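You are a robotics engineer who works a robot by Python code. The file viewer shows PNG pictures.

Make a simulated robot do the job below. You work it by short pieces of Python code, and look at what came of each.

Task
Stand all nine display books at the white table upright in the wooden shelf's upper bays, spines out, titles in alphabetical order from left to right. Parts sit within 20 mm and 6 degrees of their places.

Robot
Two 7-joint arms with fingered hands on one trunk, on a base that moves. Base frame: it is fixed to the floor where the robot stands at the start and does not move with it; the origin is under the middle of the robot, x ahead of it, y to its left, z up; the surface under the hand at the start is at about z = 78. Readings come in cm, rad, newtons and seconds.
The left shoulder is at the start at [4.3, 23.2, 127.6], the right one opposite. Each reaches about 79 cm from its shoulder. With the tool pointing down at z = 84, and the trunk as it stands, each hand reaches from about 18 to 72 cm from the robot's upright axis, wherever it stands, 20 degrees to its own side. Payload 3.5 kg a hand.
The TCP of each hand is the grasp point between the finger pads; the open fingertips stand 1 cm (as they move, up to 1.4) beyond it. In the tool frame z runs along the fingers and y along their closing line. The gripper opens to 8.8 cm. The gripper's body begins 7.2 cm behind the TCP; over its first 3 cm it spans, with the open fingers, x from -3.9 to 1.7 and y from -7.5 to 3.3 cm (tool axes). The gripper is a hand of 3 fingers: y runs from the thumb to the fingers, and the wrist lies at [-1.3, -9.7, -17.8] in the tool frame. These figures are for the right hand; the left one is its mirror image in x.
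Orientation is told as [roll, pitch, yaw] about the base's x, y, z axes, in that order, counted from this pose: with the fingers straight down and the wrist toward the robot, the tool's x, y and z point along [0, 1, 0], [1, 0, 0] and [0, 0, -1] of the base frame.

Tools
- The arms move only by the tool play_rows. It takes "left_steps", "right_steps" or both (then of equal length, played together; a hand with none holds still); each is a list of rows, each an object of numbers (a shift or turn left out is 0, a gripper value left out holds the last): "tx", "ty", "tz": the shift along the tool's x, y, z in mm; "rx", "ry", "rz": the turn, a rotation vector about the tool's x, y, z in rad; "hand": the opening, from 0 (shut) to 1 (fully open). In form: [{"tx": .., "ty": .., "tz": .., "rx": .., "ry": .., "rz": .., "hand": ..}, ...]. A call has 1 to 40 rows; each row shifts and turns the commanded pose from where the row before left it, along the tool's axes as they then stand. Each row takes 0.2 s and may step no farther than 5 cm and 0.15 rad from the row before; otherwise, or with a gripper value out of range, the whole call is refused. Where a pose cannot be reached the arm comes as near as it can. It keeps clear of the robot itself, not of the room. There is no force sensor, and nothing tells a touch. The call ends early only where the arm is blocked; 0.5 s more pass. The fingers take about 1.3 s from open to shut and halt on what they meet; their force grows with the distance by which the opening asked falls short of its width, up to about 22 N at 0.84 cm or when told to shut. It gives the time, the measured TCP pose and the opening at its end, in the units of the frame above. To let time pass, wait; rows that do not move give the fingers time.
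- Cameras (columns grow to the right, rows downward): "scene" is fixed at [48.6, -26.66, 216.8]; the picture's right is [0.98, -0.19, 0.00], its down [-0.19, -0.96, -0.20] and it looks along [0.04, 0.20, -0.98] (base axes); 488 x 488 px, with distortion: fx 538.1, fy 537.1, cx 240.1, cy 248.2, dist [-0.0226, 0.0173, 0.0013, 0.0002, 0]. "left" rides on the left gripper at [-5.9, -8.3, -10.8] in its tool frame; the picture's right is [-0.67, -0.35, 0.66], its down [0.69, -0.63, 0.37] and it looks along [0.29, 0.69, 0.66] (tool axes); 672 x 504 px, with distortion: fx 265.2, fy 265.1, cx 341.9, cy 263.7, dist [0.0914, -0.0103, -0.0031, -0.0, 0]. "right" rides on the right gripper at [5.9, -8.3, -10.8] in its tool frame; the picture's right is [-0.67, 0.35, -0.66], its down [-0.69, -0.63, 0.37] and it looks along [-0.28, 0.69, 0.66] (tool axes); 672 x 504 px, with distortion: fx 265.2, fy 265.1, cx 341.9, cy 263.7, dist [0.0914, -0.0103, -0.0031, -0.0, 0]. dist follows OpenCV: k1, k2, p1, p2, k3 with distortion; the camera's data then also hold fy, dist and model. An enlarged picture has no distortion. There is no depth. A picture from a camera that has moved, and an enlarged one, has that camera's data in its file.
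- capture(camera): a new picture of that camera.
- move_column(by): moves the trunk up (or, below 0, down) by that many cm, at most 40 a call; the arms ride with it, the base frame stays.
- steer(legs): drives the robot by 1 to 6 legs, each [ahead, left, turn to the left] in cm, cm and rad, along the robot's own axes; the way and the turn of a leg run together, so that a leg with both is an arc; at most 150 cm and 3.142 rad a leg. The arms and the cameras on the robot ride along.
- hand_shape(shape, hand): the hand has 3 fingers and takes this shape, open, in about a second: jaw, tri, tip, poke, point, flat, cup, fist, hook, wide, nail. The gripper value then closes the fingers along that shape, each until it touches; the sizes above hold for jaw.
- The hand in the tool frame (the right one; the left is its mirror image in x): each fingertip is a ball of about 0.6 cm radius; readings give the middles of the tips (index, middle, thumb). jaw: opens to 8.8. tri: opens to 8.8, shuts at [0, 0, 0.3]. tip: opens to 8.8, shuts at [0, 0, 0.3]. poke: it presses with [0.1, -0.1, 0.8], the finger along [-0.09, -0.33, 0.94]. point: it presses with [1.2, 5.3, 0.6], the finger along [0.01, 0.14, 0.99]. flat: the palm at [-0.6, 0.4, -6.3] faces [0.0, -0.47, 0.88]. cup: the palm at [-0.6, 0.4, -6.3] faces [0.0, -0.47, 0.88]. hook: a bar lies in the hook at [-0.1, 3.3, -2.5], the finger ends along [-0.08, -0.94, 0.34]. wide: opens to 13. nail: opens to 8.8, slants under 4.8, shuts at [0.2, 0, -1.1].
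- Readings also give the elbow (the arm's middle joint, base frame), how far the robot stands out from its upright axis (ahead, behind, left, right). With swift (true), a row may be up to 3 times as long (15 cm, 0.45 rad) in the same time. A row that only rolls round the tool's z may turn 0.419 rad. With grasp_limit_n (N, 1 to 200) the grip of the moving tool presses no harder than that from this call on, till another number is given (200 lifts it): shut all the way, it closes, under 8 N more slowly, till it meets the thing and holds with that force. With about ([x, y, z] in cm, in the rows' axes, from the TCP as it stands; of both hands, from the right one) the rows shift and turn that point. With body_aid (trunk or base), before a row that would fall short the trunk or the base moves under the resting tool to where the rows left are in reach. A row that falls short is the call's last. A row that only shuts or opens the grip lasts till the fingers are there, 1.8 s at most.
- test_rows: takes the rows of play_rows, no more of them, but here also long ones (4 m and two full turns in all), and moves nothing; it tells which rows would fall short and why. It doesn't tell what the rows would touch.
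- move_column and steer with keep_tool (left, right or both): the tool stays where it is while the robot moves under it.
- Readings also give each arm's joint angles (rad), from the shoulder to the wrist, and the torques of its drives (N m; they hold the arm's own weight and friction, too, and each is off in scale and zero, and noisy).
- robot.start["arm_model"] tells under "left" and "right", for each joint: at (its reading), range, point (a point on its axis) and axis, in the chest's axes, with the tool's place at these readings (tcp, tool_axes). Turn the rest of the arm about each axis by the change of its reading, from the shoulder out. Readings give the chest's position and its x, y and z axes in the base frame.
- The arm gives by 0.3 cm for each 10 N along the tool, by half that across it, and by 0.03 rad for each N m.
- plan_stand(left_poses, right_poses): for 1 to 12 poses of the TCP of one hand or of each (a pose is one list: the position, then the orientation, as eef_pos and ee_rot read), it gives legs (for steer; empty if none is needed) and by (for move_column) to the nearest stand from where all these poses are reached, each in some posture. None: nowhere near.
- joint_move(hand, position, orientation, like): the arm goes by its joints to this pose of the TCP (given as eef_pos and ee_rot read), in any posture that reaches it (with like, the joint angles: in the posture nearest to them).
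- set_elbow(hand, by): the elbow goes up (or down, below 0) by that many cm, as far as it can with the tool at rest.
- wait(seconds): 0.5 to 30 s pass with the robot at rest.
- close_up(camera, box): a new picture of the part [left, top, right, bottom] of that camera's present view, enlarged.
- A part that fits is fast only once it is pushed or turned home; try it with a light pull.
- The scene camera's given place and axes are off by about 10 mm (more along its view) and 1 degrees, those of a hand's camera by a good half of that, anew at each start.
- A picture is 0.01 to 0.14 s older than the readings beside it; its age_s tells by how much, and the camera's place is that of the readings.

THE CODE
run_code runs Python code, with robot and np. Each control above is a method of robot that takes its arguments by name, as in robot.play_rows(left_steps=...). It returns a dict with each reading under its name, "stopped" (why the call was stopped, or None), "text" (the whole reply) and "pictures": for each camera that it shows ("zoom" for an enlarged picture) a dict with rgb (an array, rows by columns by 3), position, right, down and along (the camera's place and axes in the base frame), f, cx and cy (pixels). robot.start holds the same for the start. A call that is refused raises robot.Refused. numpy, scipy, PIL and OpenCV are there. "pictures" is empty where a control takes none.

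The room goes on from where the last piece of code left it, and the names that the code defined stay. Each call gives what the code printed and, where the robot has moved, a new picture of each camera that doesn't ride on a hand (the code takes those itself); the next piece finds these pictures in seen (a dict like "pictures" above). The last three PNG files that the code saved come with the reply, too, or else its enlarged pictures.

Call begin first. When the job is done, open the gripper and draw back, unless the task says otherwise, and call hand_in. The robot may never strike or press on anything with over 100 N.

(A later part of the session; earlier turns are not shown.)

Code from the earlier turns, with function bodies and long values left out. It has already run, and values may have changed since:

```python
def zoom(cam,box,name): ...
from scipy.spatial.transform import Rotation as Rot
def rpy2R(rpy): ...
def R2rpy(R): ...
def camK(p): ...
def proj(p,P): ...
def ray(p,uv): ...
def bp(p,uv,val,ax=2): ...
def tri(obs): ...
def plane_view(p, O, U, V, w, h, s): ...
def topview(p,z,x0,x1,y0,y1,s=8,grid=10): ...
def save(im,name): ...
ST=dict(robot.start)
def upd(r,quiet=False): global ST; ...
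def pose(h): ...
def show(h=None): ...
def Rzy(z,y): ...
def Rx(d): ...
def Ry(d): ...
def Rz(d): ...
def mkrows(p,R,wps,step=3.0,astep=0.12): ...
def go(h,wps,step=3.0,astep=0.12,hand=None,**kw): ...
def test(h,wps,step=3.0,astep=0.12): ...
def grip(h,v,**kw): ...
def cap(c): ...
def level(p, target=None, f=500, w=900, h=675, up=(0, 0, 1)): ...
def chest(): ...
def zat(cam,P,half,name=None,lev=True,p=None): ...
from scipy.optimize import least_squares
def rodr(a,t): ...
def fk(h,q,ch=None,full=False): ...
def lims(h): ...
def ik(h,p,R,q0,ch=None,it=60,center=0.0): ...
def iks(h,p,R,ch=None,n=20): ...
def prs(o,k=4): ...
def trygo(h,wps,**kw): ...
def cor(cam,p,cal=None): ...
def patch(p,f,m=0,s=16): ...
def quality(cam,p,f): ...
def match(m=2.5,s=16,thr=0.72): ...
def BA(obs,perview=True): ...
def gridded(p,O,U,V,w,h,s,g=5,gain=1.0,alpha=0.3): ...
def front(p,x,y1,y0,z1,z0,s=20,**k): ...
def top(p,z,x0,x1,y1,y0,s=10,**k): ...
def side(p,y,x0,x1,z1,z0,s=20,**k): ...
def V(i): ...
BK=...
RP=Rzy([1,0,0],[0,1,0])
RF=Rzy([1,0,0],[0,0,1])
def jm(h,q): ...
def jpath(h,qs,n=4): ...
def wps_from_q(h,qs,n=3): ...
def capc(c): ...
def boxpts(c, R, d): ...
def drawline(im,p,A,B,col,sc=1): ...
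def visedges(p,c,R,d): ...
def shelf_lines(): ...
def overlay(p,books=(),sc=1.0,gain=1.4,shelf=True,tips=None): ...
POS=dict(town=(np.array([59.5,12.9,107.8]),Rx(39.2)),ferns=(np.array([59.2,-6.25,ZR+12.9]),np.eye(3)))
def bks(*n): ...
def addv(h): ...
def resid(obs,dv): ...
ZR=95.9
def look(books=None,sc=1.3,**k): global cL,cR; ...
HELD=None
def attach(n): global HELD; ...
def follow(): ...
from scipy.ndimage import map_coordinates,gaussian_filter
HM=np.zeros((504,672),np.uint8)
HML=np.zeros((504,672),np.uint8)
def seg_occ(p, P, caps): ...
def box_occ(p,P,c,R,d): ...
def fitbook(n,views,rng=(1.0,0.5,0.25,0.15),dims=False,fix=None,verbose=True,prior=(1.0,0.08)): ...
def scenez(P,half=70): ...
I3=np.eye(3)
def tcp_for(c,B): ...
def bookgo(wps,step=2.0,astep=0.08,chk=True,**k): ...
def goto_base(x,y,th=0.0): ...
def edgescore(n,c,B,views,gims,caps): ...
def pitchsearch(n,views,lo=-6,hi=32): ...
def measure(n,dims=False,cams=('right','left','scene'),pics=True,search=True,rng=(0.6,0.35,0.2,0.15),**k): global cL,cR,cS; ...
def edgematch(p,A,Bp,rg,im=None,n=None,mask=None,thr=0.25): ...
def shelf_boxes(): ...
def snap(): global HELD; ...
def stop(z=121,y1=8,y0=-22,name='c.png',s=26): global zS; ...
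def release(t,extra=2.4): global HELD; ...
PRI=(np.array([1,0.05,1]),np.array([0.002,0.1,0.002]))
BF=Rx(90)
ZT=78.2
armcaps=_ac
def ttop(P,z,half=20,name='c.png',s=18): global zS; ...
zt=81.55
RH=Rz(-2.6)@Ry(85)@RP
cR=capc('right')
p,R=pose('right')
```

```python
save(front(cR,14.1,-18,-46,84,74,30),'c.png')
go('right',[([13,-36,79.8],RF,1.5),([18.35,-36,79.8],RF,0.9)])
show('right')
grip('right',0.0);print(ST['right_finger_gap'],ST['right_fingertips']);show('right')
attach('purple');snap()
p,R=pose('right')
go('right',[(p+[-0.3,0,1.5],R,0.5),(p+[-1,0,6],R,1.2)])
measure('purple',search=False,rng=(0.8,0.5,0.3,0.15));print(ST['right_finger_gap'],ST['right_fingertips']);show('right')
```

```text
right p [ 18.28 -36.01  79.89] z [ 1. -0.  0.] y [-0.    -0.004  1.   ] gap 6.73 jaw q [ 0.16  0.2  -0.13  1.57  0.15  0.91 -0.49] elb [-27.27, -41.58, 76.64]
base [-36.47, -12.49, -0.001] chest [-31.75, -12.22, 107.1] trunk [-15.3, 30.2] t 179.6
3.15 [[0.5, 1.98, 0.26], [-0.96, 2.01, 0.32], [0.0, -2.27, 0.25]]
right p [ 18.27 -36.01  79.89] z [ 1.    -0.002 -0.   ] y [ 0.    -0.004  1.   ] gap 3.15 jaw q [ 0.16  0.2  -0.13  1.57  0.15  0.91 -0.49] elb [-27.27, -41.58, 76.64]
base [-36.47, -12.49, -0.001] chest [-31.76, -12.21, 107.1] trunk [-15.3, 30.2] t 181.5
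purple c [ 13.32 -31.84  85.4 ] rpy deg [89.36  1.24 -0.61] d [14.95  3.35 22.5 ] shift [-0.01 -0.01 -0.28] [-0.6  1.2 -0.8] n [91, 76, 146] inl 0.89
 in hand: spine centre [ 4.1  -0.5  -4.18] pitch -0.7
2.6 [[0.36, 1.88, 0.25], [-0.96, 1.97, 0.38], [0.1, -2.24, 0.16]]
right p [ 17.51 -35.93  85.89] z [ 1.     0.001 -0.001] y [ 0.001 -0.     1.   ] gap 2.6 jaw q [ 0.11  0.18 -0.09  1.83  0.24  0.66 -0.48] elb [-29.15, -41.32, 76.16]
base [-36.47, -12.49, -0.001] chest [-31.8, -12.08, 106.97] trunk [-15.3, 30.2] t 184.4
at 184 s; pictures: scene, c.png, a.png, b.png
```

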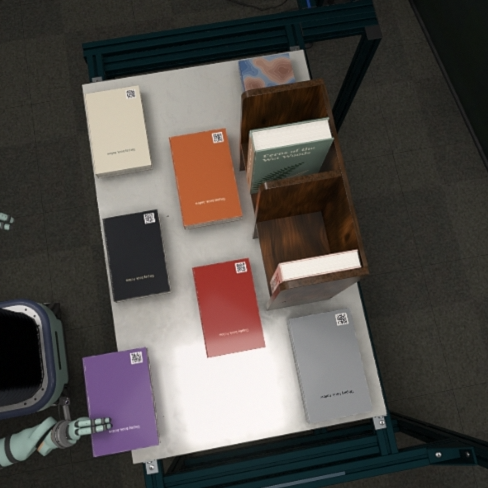

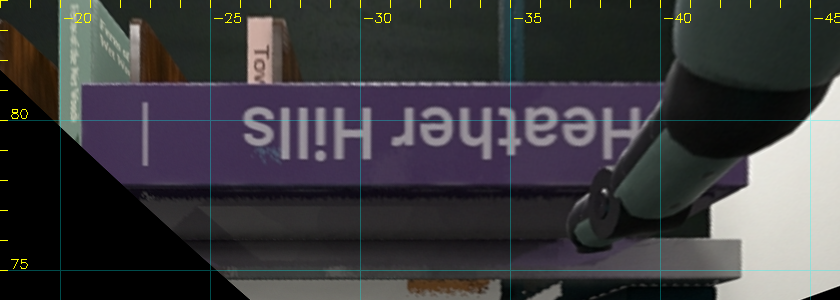

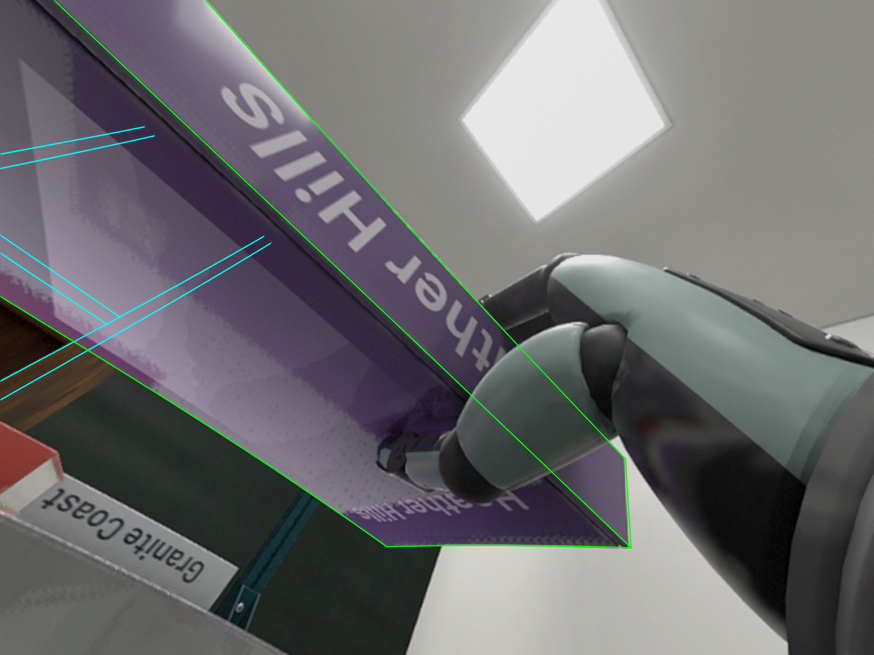

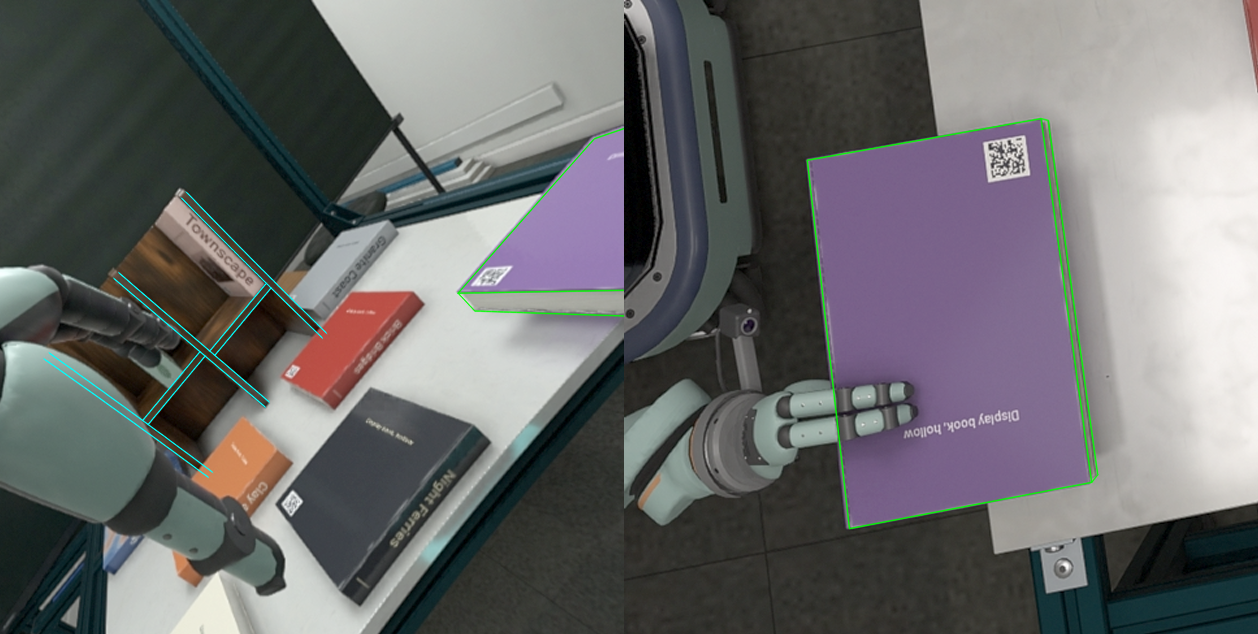

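```python
def carry(by,bx=-8.5):
    p,R=pose('right');b=ST['robot x, y, heading']
    ok=trygo('right',[([b[0]+52.5,b[1]-21,106],RF,2.5)],astep=0.06)
    if not ok: return
    upd(robot.move_column(by=float(-23.2-ST['trunk travel left (down, up)'][0])*-1));follow()
    show('right')
    goto_base(bx,by);show('right')
carry(8)
```

```text
right p [ 15.98 -33.55 113.82] z [ 1.    -0.009  0.003] y [-0.003 -0.001  1.   ] gap 2.6 jaw q [ 0.28 -0.06  0.06  2.24  0.1  -0.16 -0.09] elb [-24.22, -34.27, 86.07]
base [-36.47, -12.49, -0.001] chest [-35.15, -12.13, 115.58] trunk [-23.2, 22.3] t 188.2
right p [ 43.81 -12.73 113.9 ] z [ 1.    -0.007  0.006] y [-0.006 -0.001  1.   ] gap 2.6 jaw q [ 0.28 -0.06  0.06  2.24  0.1  -0.17 -0.09] elb [4.03, -13.38, 85.88]
base [-8.37, 8.88, 0.0] chest [-7.04, 8.34, 115.42] trunk [-23.2, 22.2] t 191.1
at 191 s; pictures: scene
```

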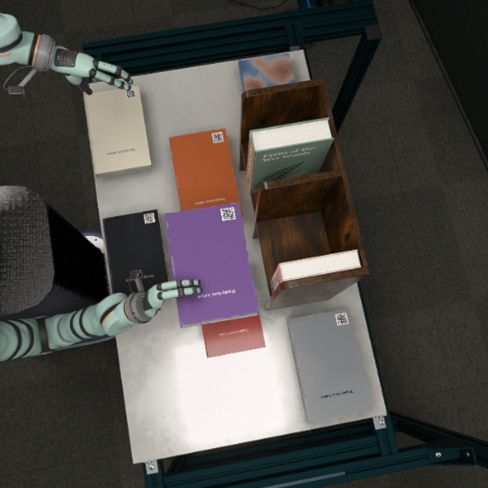

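```python
print(trygo('right',[([44.5,-6,114.5],Rx(45)@RP,1.5),([45,-1.5,114.5],RP,1.5)],astep=0.07))
follow();snap()
measure('purple',prior=PRI);show('right')
print(boxpts(*POS['purple'],BK['purple']).round(2))
```

```text
True
pitch search [(425, 9.0), (415, 9.0), (407, 8.0), (402, 10.0), (401, 10.0)]
purple c [ 40.49  -1.77 110.64] rpy deg [ 0.86  8.42 -0.73] d [14.95  3.35 22.5 ] shift [-0.03 -0.06 -0.14] [ 0.6  0.1 -0.9] n [76, 81, 109] inl 0.98
 in hand: spine centre [ 3.77 -0.33 -4.55] pitch 8.4
right p [ 45.03  -1.45 114.42] z [1. 0. 0.] y [-0.     1.     0.004] gap 2.52 jaw q [ 0.88  0.96 -0.56  2.31  0.53 -0.89 -0.37] elb [17.54, -36.17, 104.97]
base [-8.38, 8.88, 0.0] chest [-7.05, 8.45, 115.57] trunk [-23.2, 22.2] t 196.3
[[ 38.82  -3.25  99.49]
 [ 42.1   -3.64 121.75]
 [ 38.87   0.1   99.54]
 [ 42.15  -0.29 121.8 ]
 [ 53.6   -3.44  97.3 ]
 [ 56.89  -3.83 119.56]
 [ 53.65  -0.09  97.35]
 [ 56.94  -0.48 119.61]]
at 196 s; pictures: scene, a.png, b.png
```

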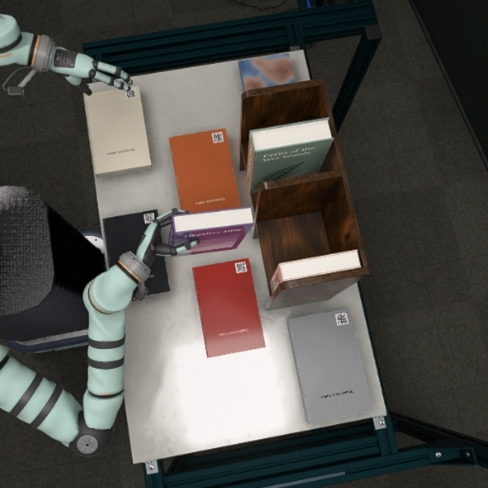

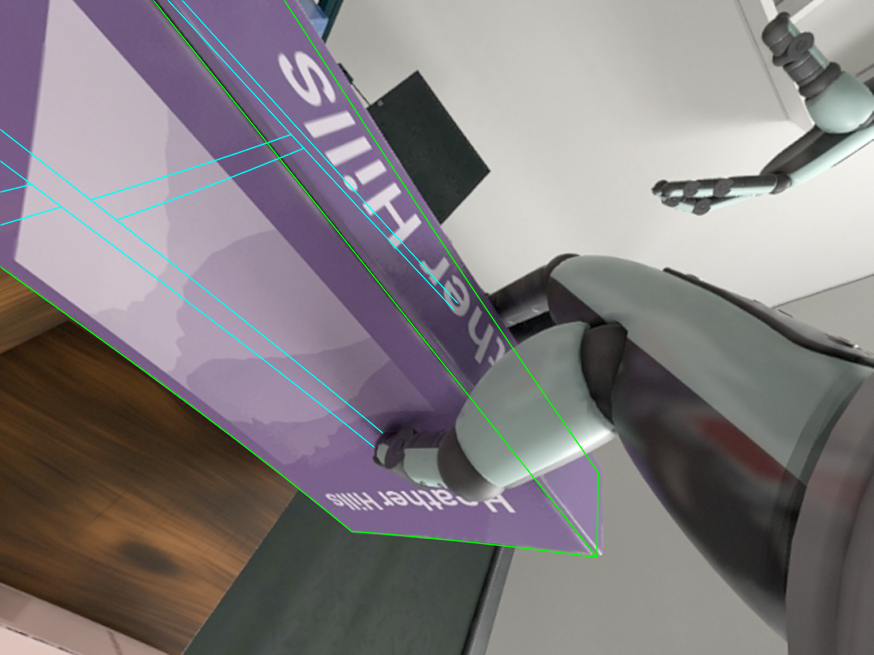

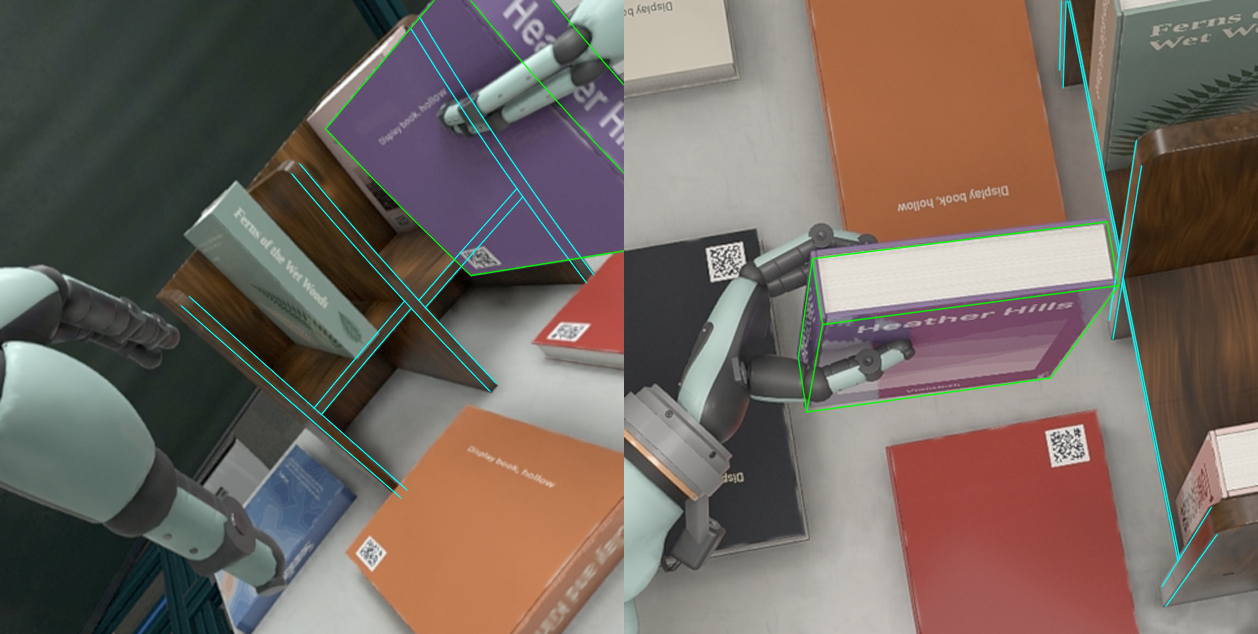

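```python
snap()
def zcen(n,zf): return zf+BK[n][2]/2
def spx(tcpx=58.0,B=I3):
    # spine x that puts the TCP at tcpx
    p,R=tcp_for([0,0,0],B);return tcpx-p[0]
z0=zcen('purple',ZR)
bookgo([([41,-1.2,z0+3.2],Ry(4),1.0),([spx(57.5,Ry(4)),-1.2,z0+3.0],Ry(4),1.2)],astep=0.04)
measure('purple',prior=PRI,pics=False);snap()
bookgo([([spx(57.9),0.2,z0+1.0],I3,0.5)],astep=0.025)
measure('purple',prior=PRI);snap();show('right')
print(boxpts(*POS['purple'],BK['purple']).round(2))
stop(119.4,y1=12,y0=-18,s=28)
```

```text
pitch search [(432, 2.0), (428, 2.0), (423, 1.0), (419, 0.0), (416, -1.0)]
purple c [ 53.44  -1.14 110.74] rpy deg [ 0.27  4.23 -0.27] d [14.95  3.35 22.5 ] shift [0.04 0.06 0.24] [ 0.4 -1.8 -0.4] n [83, 103, 113] inl 0.97
 in hand: spine centre [ 3.42 -0.22 -4.37] pitch 8.7
pitch search [(419, 2.0), (419, 3.0), (411, 3.0), (408, 1.0), (406, 4.0)]
purple c [ 53.97   0.22 108.25] rpy deg [ 0.56  1.26 -0.12] d [14.95  3.35 22.5 ] shift [-0.09  0.04  0.  ] [ 0.3 -0.6 -0.4] n [79, 68, 120] inl 0.96
 in hand: spine centre [ 3.24 -0.13 -4.57] pitch 10.0
right p [ 57.99   0.35 112.15] z [0.988 0.004 0.153] y [-0.004  1.     0.004] gap 2.5 jaw q [ 0.98  0.74 -0.65  1.75  0.24 -0.39 -0.63] elb [21.5, -30.15, 102.72]
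base [-8.38, 8.88, 0.0] chest [-7.0, 8.47, 115.57] trunk [-23.2, 22.2] t 200.9
[[ 53.72  -1.44  96.99]
 [ 54.22  -1.53 119.49]
 [ 53.71   1.91  97.  ]
 [ 54.21   1.82 119.5 ]
 [ 68.67  -1.38  96.66]
 [ 69.17  -1.47 119.16]
 [ 68.66   1.97  96.68]
 [ 69.15   1.88 119.17]]
at 201 s; pictures: scene, a.png, b.png, c.png
```

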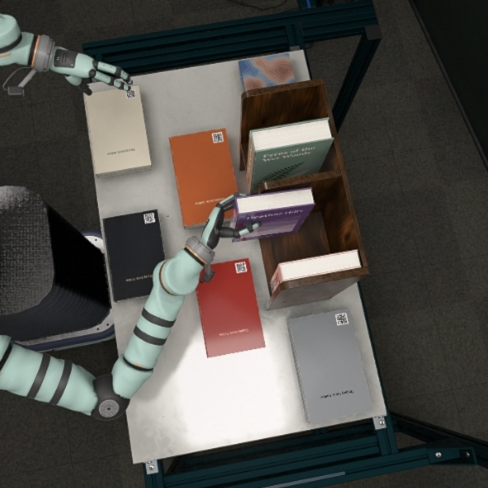

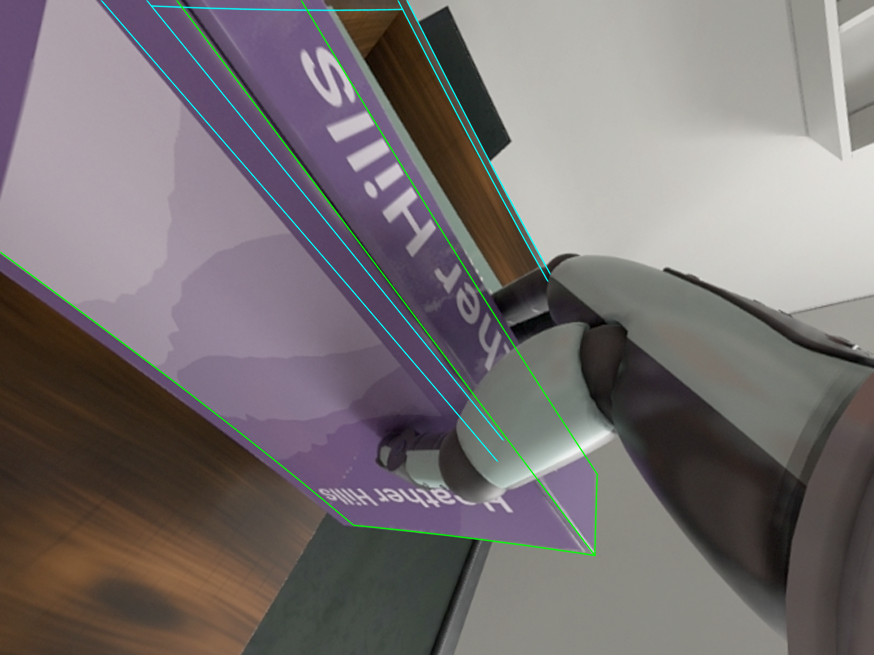

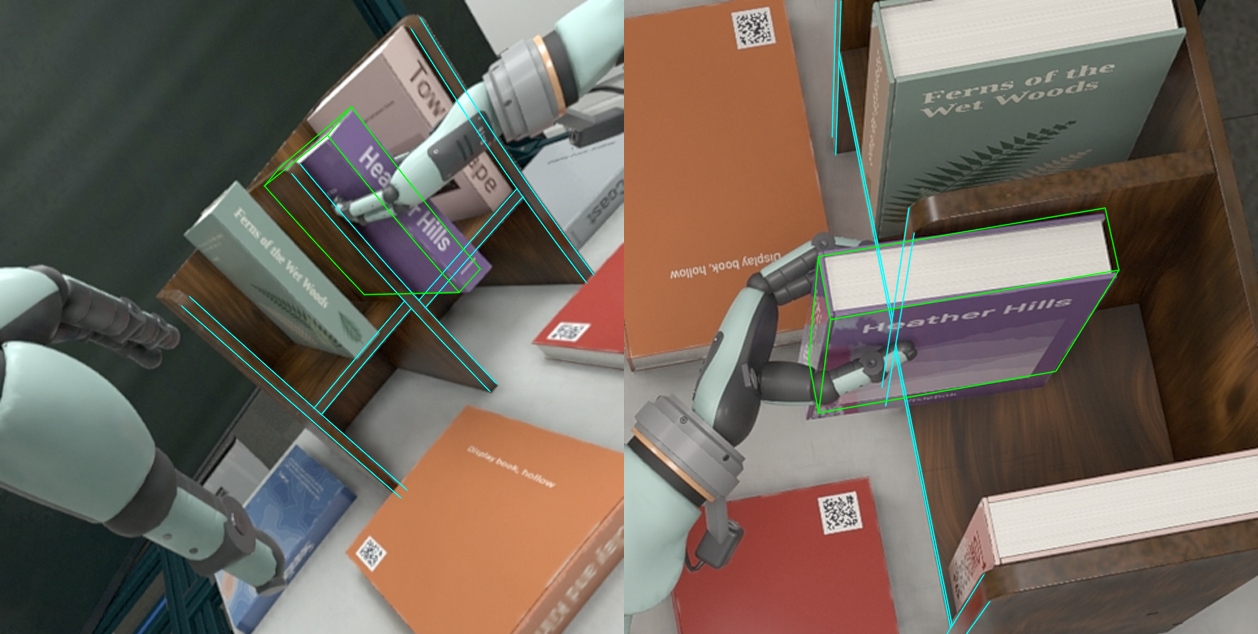

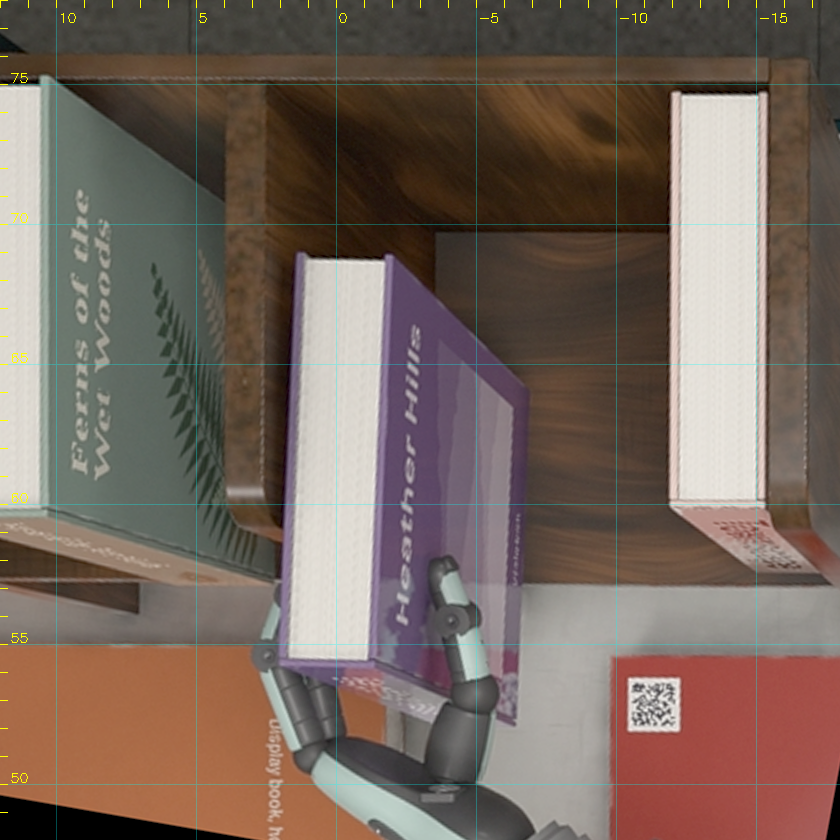

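```python
ANCH=np.array([4.23,4.05])
def setheld(n,pitch,an,y=None):
    global HELD
    a=np.radians(pitch);B=np.stack([[np.sin(a),0,np.cos(a)],[0,1,0],[-np.cos(a),0,np.sin(a)]],1)
    ft=np.array(ST['right_fingertips']);c=-B[:,0]*an[0]-B[:,2]*an[1];c[1]=(ft[:2,1].mean()+ft[2,1])/2-0.1 if y is None else y
    HELD=(n,c,B);follow()
def anchor():
    n,c,B=HELD;return np.array([-c@B[:,0],-c@B[:,2]])
def heldpitch(): return np.degrees(np.arctan2(HELD[2][0,0],HELD[2][2,0]))
def escore(n,views,gims,occ):
    c,B=POS[n];d=BK[n];C=boxpts(c,B,d);tot=0
    for vi,((cam,p),im) in enumerate(zip(views,gims)):
        H,W=p['rgb'].shape[:2];E=visedges(p,c,B,d);Ps=[];Ts=[]
        for a,b in E:
            L=np.linalg.norm(C[a]-C[b]);t=np.linspace(0.06,0.94,max(4,int(round(L))));Ps.append(C[a]+t[:,None]*(C[b]-C[a]));Ts.append(np.tile((C[b]-C[a])/L,(len(t),1)))
        P=np.vstack(Ps);T=np.vstack(Ts);uv=proj(p,P);tg=proj(p,P+0.05*T)-uv;tg/=np.linalg.norm(tg,axis=1,keepdims=True)+1e-9;nm=np.c_[-tg[:,1],tg[:,0]]
        ok=(uv[:,0]>6)&(uv[:,0]<W-6)&(uv[:,1]>6)&(uv[:,1]<H-6)
        if cam in('right','left'):
            ii=np.clip(uv,0,[W-1,H-1]).astype(int);ok&=(HM if cam=='right' else HML)[ii[:,1],ii[:,0]]==0
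        for o in occ: ok&=~box_occ(p,P,*o)
        uv,nm=uv[ok],nm[ok]
        if len(uv)<2: continue
        s=lambda q:np.stack([map_coordinates(im[...,k],[q[:,1],q[:,0]],order=1,mode='nearest') for k in range(3)],-1)
        tot+=(np.minimum(np.linalg.norm(s(uv+2*nm)-s(uv-2*nm),axis=1),2.5)-0.7).sum()
    return tot
def mheld(pics=True,lo=-3,hi=12):
    global cR,cL,cS
    n=HELD[0];follow();c,B=POS[n];cR=capc('right');cL=capc('left');cS=scenez(c+B@[7,0,0],85)
    vs=[('right',cR),('left',cL),('scene',cS)];g=[gaussian_filter(np.sqrt(v['rgb'].astype(float)+3),(1.5,1.5,0)) for _,v in vs]
    occ=shelf_boxes()+[(POS[k][0],POS[k][1],BK[k]) for k in POS if k!=n and POS[k][0][2]>90]
    a0=heldpitch();res=[]
    for a in np.arange(a0+lo,a0+hi,1.0):
        for dd in (-0.25,0,0.25):
            for dh in (-0.25,0,0.25):
                setheld(n,a,ANCH+[dd,dh]);res.append((escore(n,vs,g,occ)-40*(dd*dd+dh*dh),a,dd,dh))
    res.sort(reverse=True);b=res[0];print('search',[tuple(round(float(x),2) for x in r) for r in res[:3]])
    setheld(n,b[1],ANCH+b[2:]);fitbook(n,vs,rng=(0.25,0.15),fix=[3,5],prior=(np.array([.1,.03,.1]),0.02),verbose=False);attach(n)
    c,B=POS[n];C=boxpts(c,B,BK[n])
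    print(n,'c',c.round(2),'rpy',Rot.from_matrix(B).as_euler('xyz',degrees=True).round(2),'in-hand pitch %.1f'%heldpitch(),'anchor',anchor().round(2),'y %.2f'%HELD[1][1],'low z near %.2f far %.2f'%(C[0,2],C[4,2]),'top z near %.2f far %.2f'%(C[1,2],C[5,2]))
    if pics:
        save(overlay(cR,bks(n),1.0,shelf=False),'a.png');save(np.hstack([overlay(cL,bks(n),1.3,shelf=False)[:634,250:],overlay(cS,bks(n),1.3,shelf=False)[:634]]),'b.png')
def topface(n,y1,y0,name='c.png',s=26):
    # rectify onto the book's own top plane, and put the wall-top plane beside it
    c,B=POS[n];z=scenez([65,(y1+y0)/2,120],max(75,(y1-y0)*3.1));T=c+B@[0,0,BK[n][2]/2];sl=B[2,0]/B[0,0]
    im=gridded(z,[78,y1,T[2]+sl*(78-T[0])],[0,-1,0],[-1,0,-sl],y1-y0,38,s,gain=1.5);save(im,name)
mheld();topface('purple',12,-18,s=24)
```

```text
search [(251.47, 11.04, -0.25, 0.0), (249.71, 11.04, 0.0, 0.0), (241.33, 10.04, -0.25, 0.0)]
purple c [ 53.9    0.13 108.26] rpy [0.23 1.7  0.25] in-hand pitch 10.5 anchor [3.97 4.  ] y -0.21 low z near 97.01 far 96.57 top z near 119.50 far 119.06
at 201 s; pictures: a.png, b.png, c.png
```

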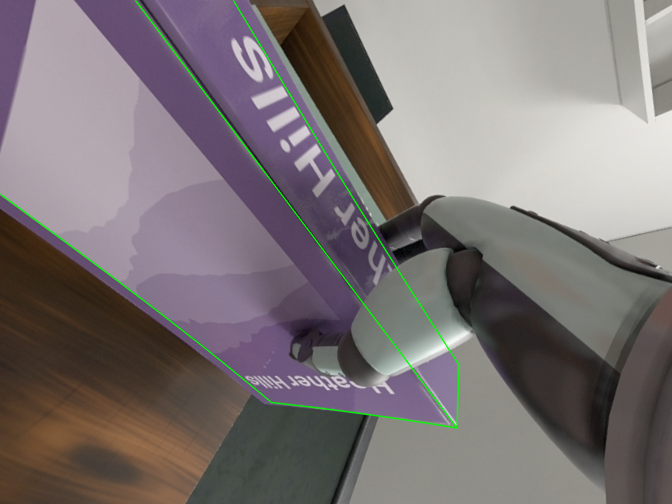

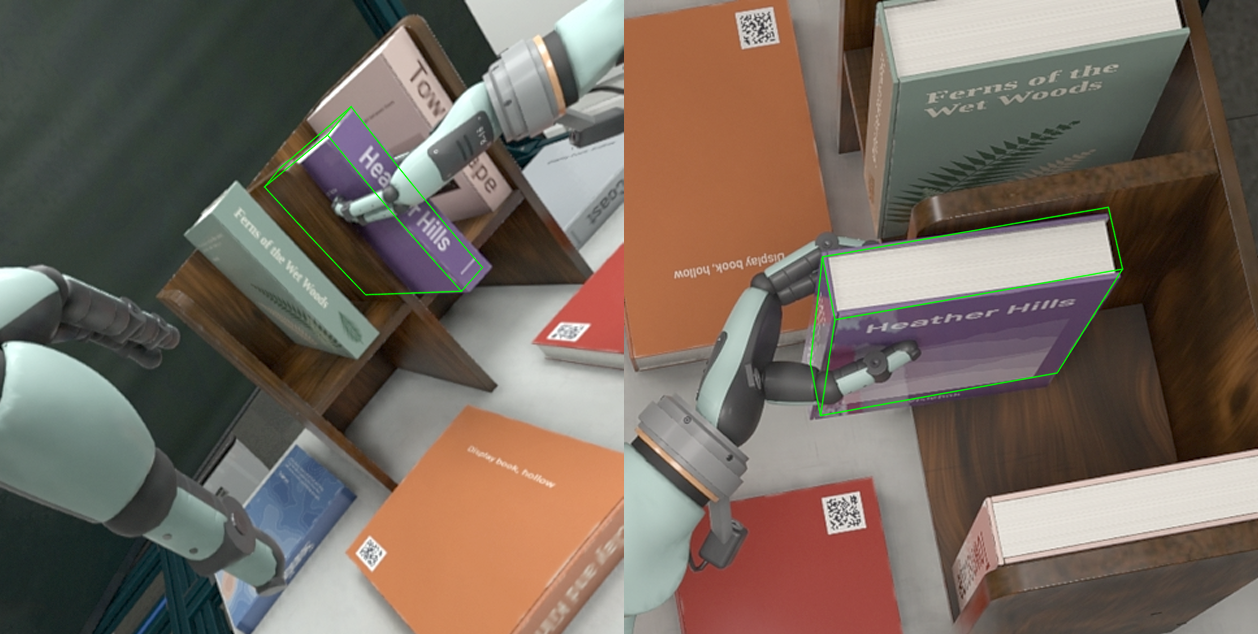

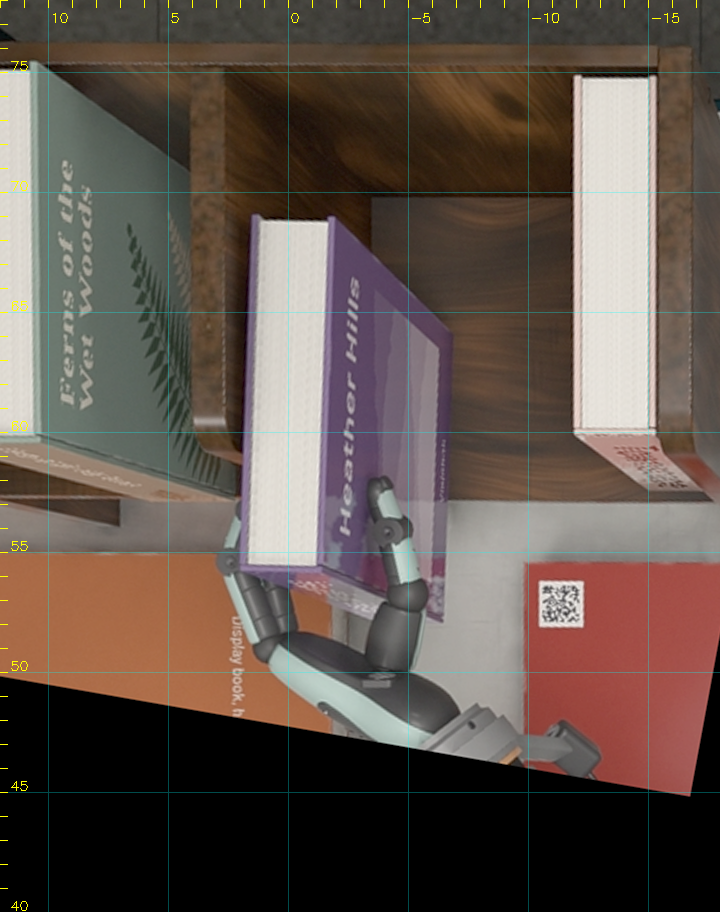

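```python
def pnp(n,obs):
    c0,B0=POS[n]
    def res(x):
        C=boxpts(c0+x[:3],Rot.from_rotvec(x[3:]).as_matrix()@B0,BK[n])
        return np.concatenate([proj(p,C[i])[0]-np.array(uv) for p,i,uv in obs])
    s=least_squares(res,np.zeros(6),loss='soft_l1');x=s.x;c,B=c0+x[:3],Rot.from_rotvec(x[3:]).as_matrix()@B0
    print('c',c.round(2),'rpy',Rot.from_matrix(B).as_euler('xyz',degrees=True).round(2),'res',res(x).round(1));return c,B
sS=lambda u,v:((u-624)/1.3,v/1.3); sL=lambda u,v:((u+250)/1.3,v/1.3)
c,B=pnp('purple',[(cS,0,sS(810,419)),(cS,4,sS(1050,384)),(cS,5,sS(1120,274)),(cS,7,sS(1107,213)),(cS,3,sS(817,256)),(cL,0,sL(492,268)),(cL,2,sL(468,293)),(cL,1,sL(352,108)),(cL,3,sL(329,137)),(cR,1,(457,428))])
print(boxpts(c,B,BK['purple']).round(2))
POS['purple']=(c,B);attach('purple');print(anchor(),heldpitch(),HELD[1],ST['right_fingertips'])
save(overlay(cR,bks('purple'),1.0,shelf=False),'a.png');save(np.hstack([overlay(cL,bks('purple'),1.3,shelf=False)[:634,250:],overlay(cS,bks('purple'),1.3,shelf=False)[:634]]),'b.png')
```

```text
c [ 53.59   0.08 108.08] rpy [-0.4   2.93 -0.69] res [ 0.9  0.6 -1.7 -1.4 -0.7  0.8 -0.8  0.4  2.9  0.4 -2.  -1.4 -0.1 -1.9 -0.  -0.4 -0.6 -0.4  0.  -3.5]
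[[ 53.    -1.67  96.85]
 [ 54.15  -1.53 119.32]
 [ 53.04   1.68  96.83]
 [ 54.19   1.82 119.3 ]
 [ 67.93  -1.85  96.09]
 [ 69.08  -1.71 118.56]
 [ 67.97   1.5   96.07]
 [ 69.12   1.64 118.54]]
[4.18123123 4.29334201] 11.699890529246478 [ 3.35207981 -0.27142202 -4.96926887] [[0.58, 1.91, 0.27], [-0.89, 2.1, 0.41], [0.11, -2.17, 0.17]]
at 201 s; pictures: a.png, b.png
```

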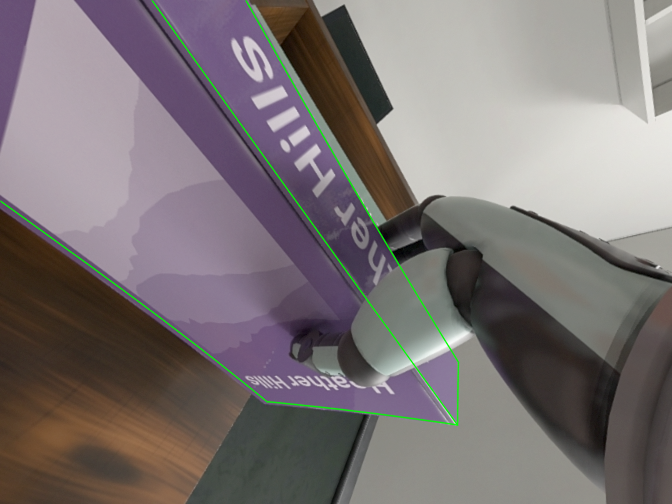

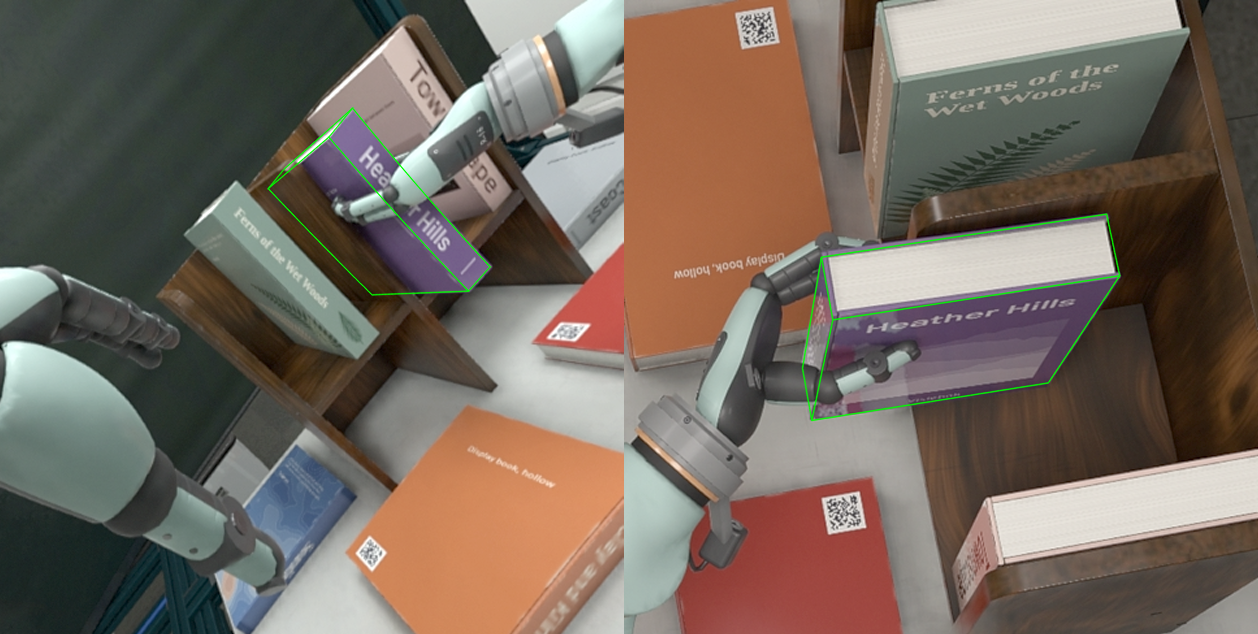

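```python
ANCH=anchor()
import inspect
_fit=fitbook
SIG={'right':0.12,'left':0.08,'scene':0.06}
def fitbook(n,views,rng=(1.0,0.5,0.25,0.15),dims=False,fix=None,verbose=True,prior=(1.0,0.08)):
    c0,B0=POS[n];d0=np.array(BK[n],float);x=np.zeros(9)
    mk=lambda x:(c0+x[:3],Rot.from_rotvec(x[3:6]).as_matrix()@B0,d0+x[6:])
    ims=[gaussian_filter(np.sqrt(p['rgb'].astype(float)+3),(0.8,0.8,0)) for _,p in views]
    caps=armcaps('right')+armcaps('left');others=shelf_boxes()+[(POS[k][0],POS[k][1],BK[k]) for k in POS if k!=n]
    for rg in rng:
        c,B,d=mk(x);C=boxpts(c,B,d);M=[]
        for vi,(cam,p) in enumerate(views):
            H,W=p['rgb'].shape[:2];o=B.T@(np.array(p['position'])-c)
            vis={(0,0):o[0]<0,(0,1):o[0]>d[0],(1,0):o[1]<-d[1]/2,(1,1):o[1]>d[1]/2,(2,0):o[2]<-d[2]/2,(2,1):o[2]>d[2]/2}
            bits=lambda i:((i>>2)&1,(i>>1)&1,i&1);uc=proj(p,C.mean(0))[0]
            for a,b in visedges(p,c,B,d):
                fc=[(k,bits(a)[k]) for k in range(3) if bits(a)[k]==bits(b)[k]];nv=sum(vis[f] for f in fc)
                if nv==2: continue   # silhouette edges only
                # page-side faces have an inner edge: push the search outward there
                page=any(vis[f] and (f[0]==2 or f==(0,1)) for f in fc)
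                L=np.linalg.norm(C[a]-C[b]);t=np.linspace(0.06,0.94,max(5,int(L*1.5)));P=C[a]+t[:,None]*(C[b]-C[a])
                uv=proj(p,P);tg=proj(p,P+0.05*(C[b]-C[a])/L)-uv;tg/=np.linalg.norm(tg,axis=1,keepdims=True)+1e-9;nm=np.c_[-tg[:,1],tg[:,0]]
                nm*=np.sign(((uv-uc)*nm).sum(1))[:,None]
                ok=(uv[:,0]>6)&(uv[:,0]<W-6)&(uv[:,1]>6)&(uv[:,1]<H-6)
                if cam in('right','left'):
                    ii=np.clip(uv,0,[W-1,H-1]).astype(int);ok&=(HM if cam=='right' else HML)[ii[:,1],ii[:,0]]==0
                if cam!='right': ok&=~seg_occ(p,P,caps[:8] if cam.startswith('left') else caps)
                for o_ in others: ok&=~box_occ(p,P,*o_)
                if ok.sum()<3: continue
                t,uv,nm,P=t[ok],uv[ok],nm[ok],P[ok]
                ppc=p['f']/((P-p['position'])@p['along'])
                s=np.linspace(-1,1,61);off=s[None,:]*np.maximum(rg*ppc,2.0)[:,None]
                def samp(o):
                    q=uv[:,None,:]+o[...,None]*nm[:,None,:];return np.stack([map_coordinates(ims[vi][...,k],[q[...,1],q[...,0]],order=1,mode='nearest') for k in range(3)],-1)
                so,si=samp(off+0.7),samp(off-0.7);g=np.minimum(np.linalg.norm(so-si,axis=2),2.0)
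                if page and n!='cream':
                    wi=samp(off-2.0);g=g*np.where((wi.min(2)>12.3)&(np.ptp(wi,axis=2)<0.7),0.1,1)
                g=g*np.exp(-0.5*(s/1.1)**2)
                g2=gaussian_filter(g,(1.0,1.5),mode='nearest');j=g2.argmax(1)
                for k in range(len(t)):
                    if 1<j[k]<59 and g2[k,j[k]]>0.25: M.append((vi,a,b,t[k],uv[k]+off[k,j[k]]*nm[k],nm[k],ppc[k],min(1,g2[k,j[k]]/0.8)))
        G=[[m for m in M if m[0]==vi] for vi in range(len(views))]
        G=[[np.array([m[i] for m in g]) for i in range(1,8)] if g else None for g in G]
        def res(x):
            C=boxpts(*mk(x));out=[]
            for (cam,p),g in zip(views,G):
                if g is None: continue
                a,b,t,uv,nm,ppc,w=g;P=C[a]+t[:,None]*(C[b]-C[a])
                out.append(((proj(p,P)-uv)*nm).sum(1)/ppc*w/SIG[cam])
            out.append(x[:3]/prior[0]);out.append(x[3:6]/prior[1]);out.append(x[6:]/(np.array([1,0.2,0.4]) if dims else 1e-4))
            if fix is not None: out.append(x[fix]/1e-4)
            return np.concatenate(out)
        s_=least_squares(lambda x:(lambda r:np.r_[np.sign(r[:len(M)])*np.sqrt(2*np.log1p(r[:len(M)]**2/2)),r[len(M):]])(res(x)),x,x_scale=[1,1,1,.1,.1,.1,1,1,1],max_nfev=40);x=s_.x
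    r=res(x)[:len(M)];c,B,d=mk(x);POS[n]=(c,B)
    if dims: BK[n]=list(d)
    if verbose: print(n,'c',c.round(2),'rpy deg',Rot.from_matrix(B).as_euler('xyz',degrees=True).round(2),'d',d.round(2),'shift',x[:3].round(2),np.degrees(x[3:6]).round(1),'n',[0 if g is None else len(g[0]) for g in G],'inl',(np.abs(r)<2).mean().round(2))
# try the new fit from a wrong start
keep=POS['purple'];setheld('purple',10.3,[3.97,4.0])
fitbook('purple',[('right',cR),('left',cL),('scene',cS)],rng=(0.7,0.5,0.3,0.2),prior=(0.3,np.array([.005,.05,.005])))
fitbook('purple',[('right',cR),('left',cL),('scene',cS)],rng=(0.3,0.2),prior=(0.3,np.array([.005,.05,.005])))
attach('purple');print(anchor(),heldpitch())
save(overlay(cR,bks('purple'),1.0,shelf=False),'a.png');save(np.hstack([overlay(cL,bks('purple'),1.3,shelf=False)[:634,250:],overlay(cS,bks('purple'),1.3,shelf=False)[:634]]),'b.png')
```

```text
purple c [ 53.84   0.4  108.12] rpy deg [ 0.89  1.28 -1.2 ] d [14.95  3.35 22.5 ] shift [-0.08  0.23 -0.14] [ 0.7 -0.2 -1.5] n [58, 45, 91] inl 0.97
purple c [ 53.82   0.45 108.13] rpy deg [ 0.93  1.31 -1.52] d [14.95  3.35 22.5 ] shift [-0.01  0.05  0.01] [ 0.   0.  -0.3] n [59, 44, 90] inl 0.97
[4.07340268 4.11260484] 10.085590791310743
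at 201 s; pictures: a.png, b.png
```

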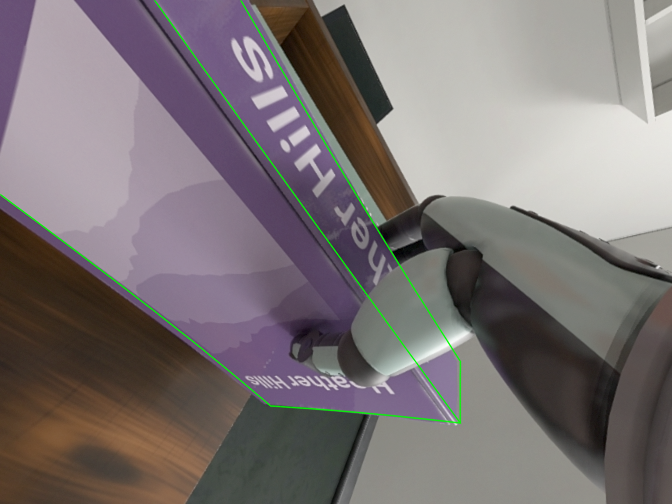

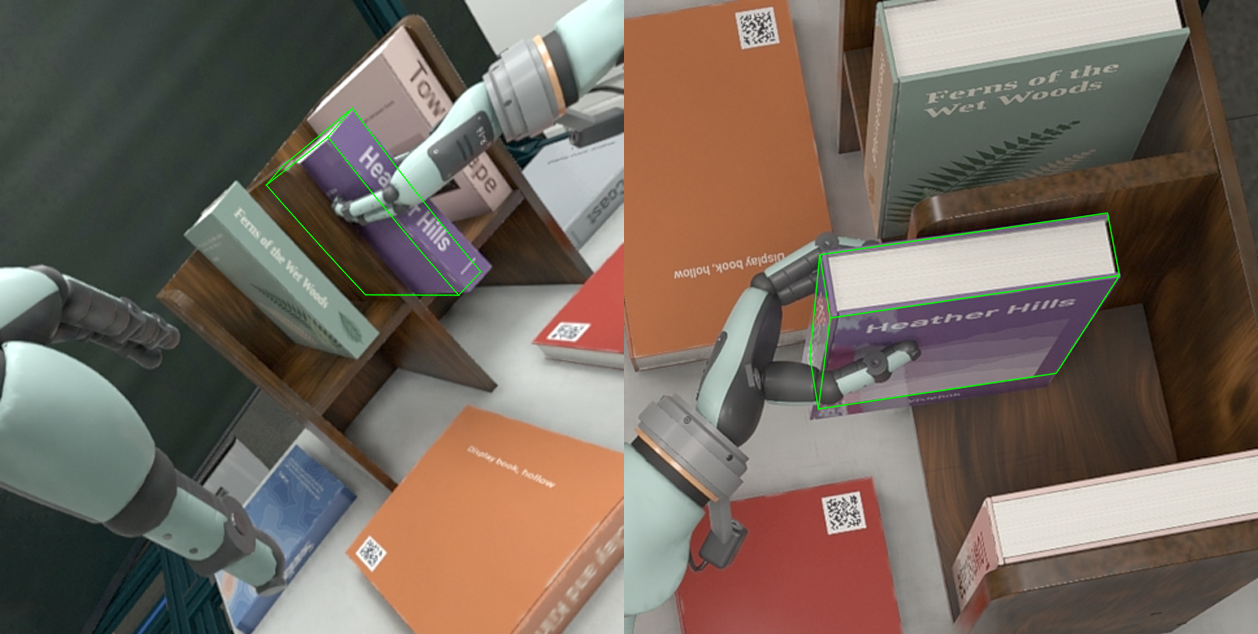

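```python
POS['purple']=keep;attach('purple')
bookgo([([53.7,0.4,z0+0.6],Ry(1),0.3),([53.8,0.45,z0-0.05],I3,0.25)],astep=0.015)
show('right')
def ov3(n):
    global cR,cL,cS
    follow();c,B=POS[n];cR=capc('right');cL=capc('left');cS=scenez(c+B@[7,0,0],85)
    save(overlay(cR,bks(n),1.0,shelf=False),'a.png');save(np.hstack([overlay(cL,bks(n),1.3,shelf=False)[:634,250:],overlay(cS,bks(n),1.3,shelf=False)[:634]]),'b.png')
ov3('purple');print(POS['purple'][0],Rot.from_matrix(POS['purple'][1]).as_euler('xyz',degrees=True))
stop(ZR+22.5,y1=12,y0=-18,s=28)
```

```text
right p [ 57.98   0.66 111.39] z [0.979 0.01  0.203] y [-0.011  1.     0.003] gap 2.48 jaw q [ 0.94  0.7  -0.63  1.72  0.15 -0.32 -0.67] elb [21.2, -29.22, 101.27]
base [-8.38, 8.88, 0.0] chest [-7.01, 8.45, 115.57] trunk [-23.2, 22.2] t 202.4
[ 53.7968978    0.35456529 107.09906681] [-0.40562283  0.00271342 -0.30195353]
at 202 s; pictures: scene, a.png, b.png, c.png
```

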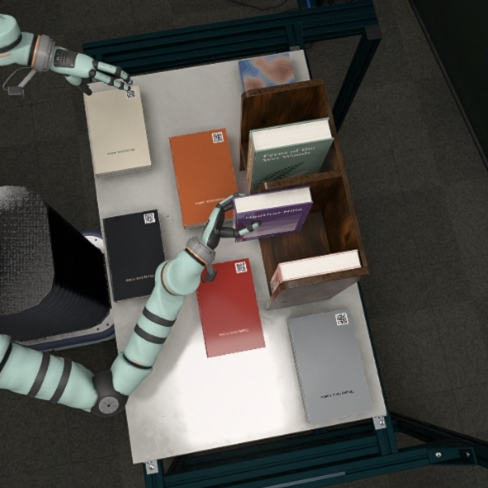

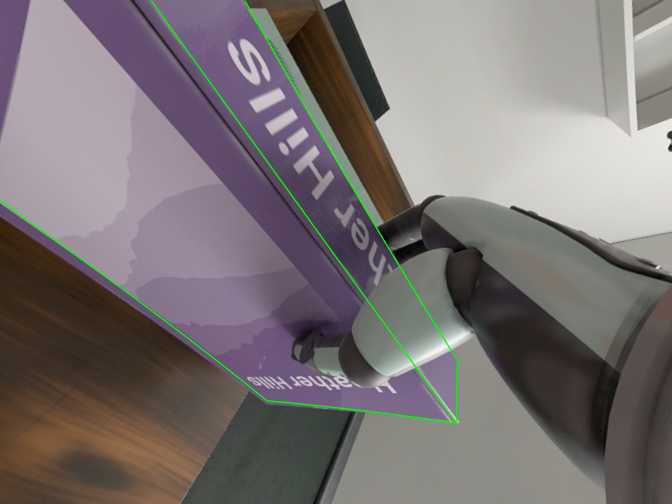

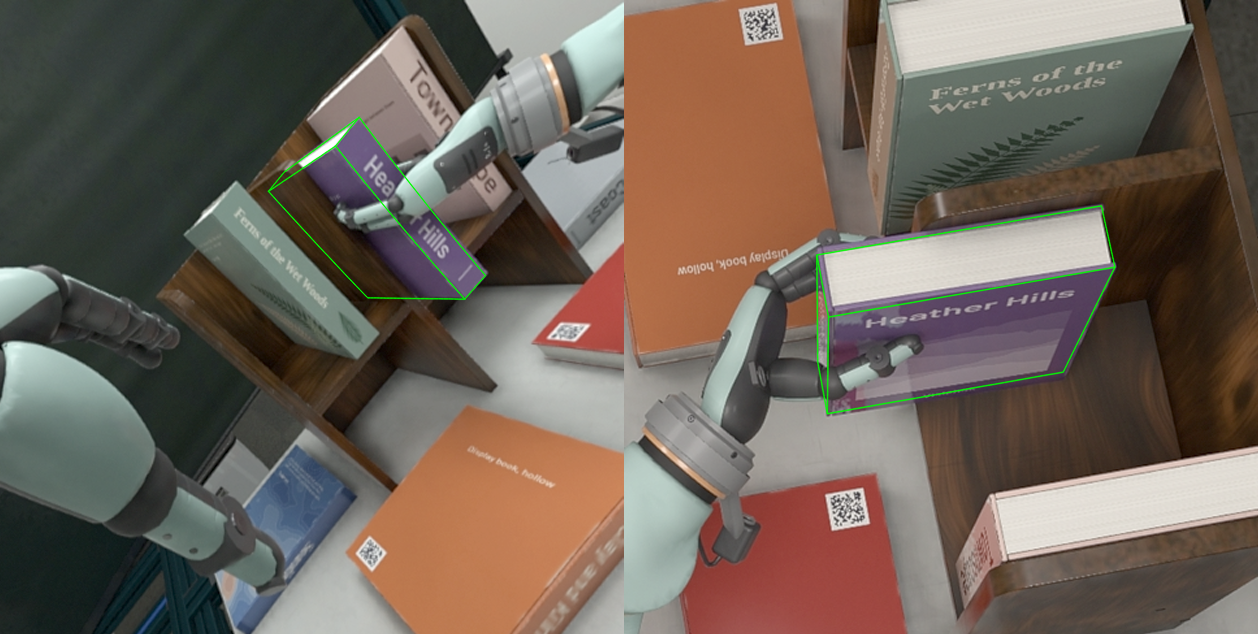

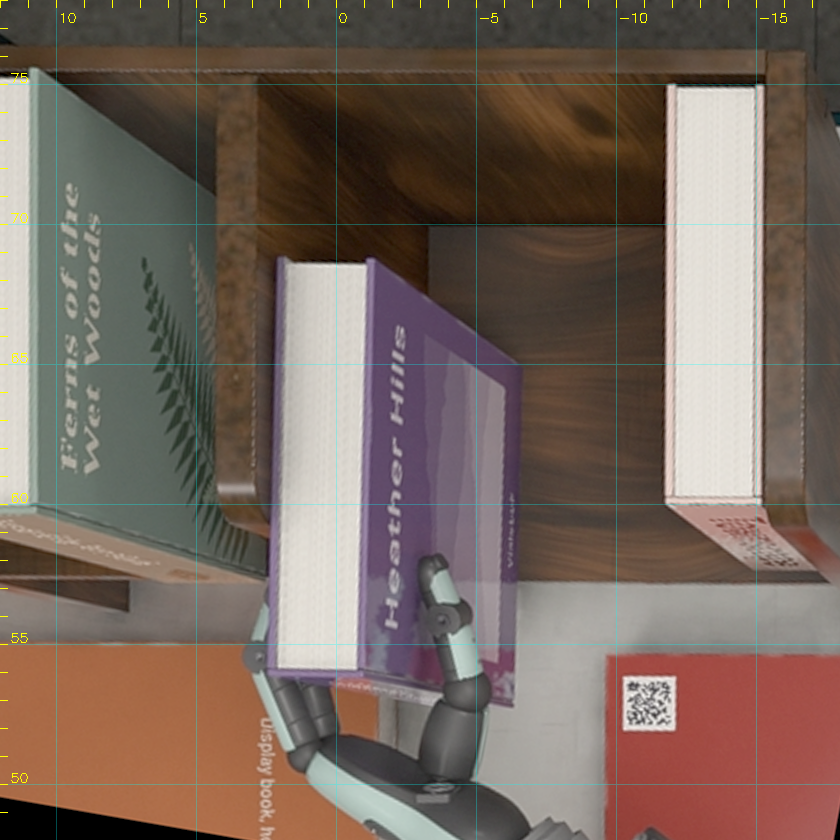

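```python
POS['purple']=(np.array([53.8,0.42,z0]),Rz(-1.1)@Rx(-1.3));attach('purple')
bookgo([([53.8,0.42,z0+0.45],Rz(-0.6)@Rx(-0.7),0.25),([53.8,0.47,z0+0.4],I3,0.25),([53.8,0.47,z0-0.05],I3,0.25)],astep=0.01)
show('right');print(POS['purple'][0],Rot.from_matrix(POS['purple'][1]).as_euler('xyz',degrees=True))
def tb(ztop,zbot,y1,y0,name='c.png',s=24,x0=50):
    z=scenez([64,(y1+y0)/2,110],max(75,(y1-y0)*3.1));save(np.hstack([top(z,ztop,x0,78,y1,y0,s,gain=1.5),top(z,zbot,x0,78,y1,y0,s,gain=1.8)]),name)
tb(ZR+22.5,ZR,8,-17)
```

```text
right p [ 57.76   0.74 111.24] z [0.98  0.02  0.199] y [-0.027  0.999  0.034] gap 2.49 jaw q [ 0.93  0.69 -0.62  1.72  0.14 -0.29 -0.66] elb [20.86, -29.35, 101.01]
base [-8.38, 8.88, 0.0] chest [-7.04, 8.46, 115.58] trunk [-23.2, 22.2] t 204.0
[ 53.56389536   0.56358668 107.01280421] [ 0.46840515  0.28292805 -0.1746608 ]
at 204 s; pictures: scene, c.png
```

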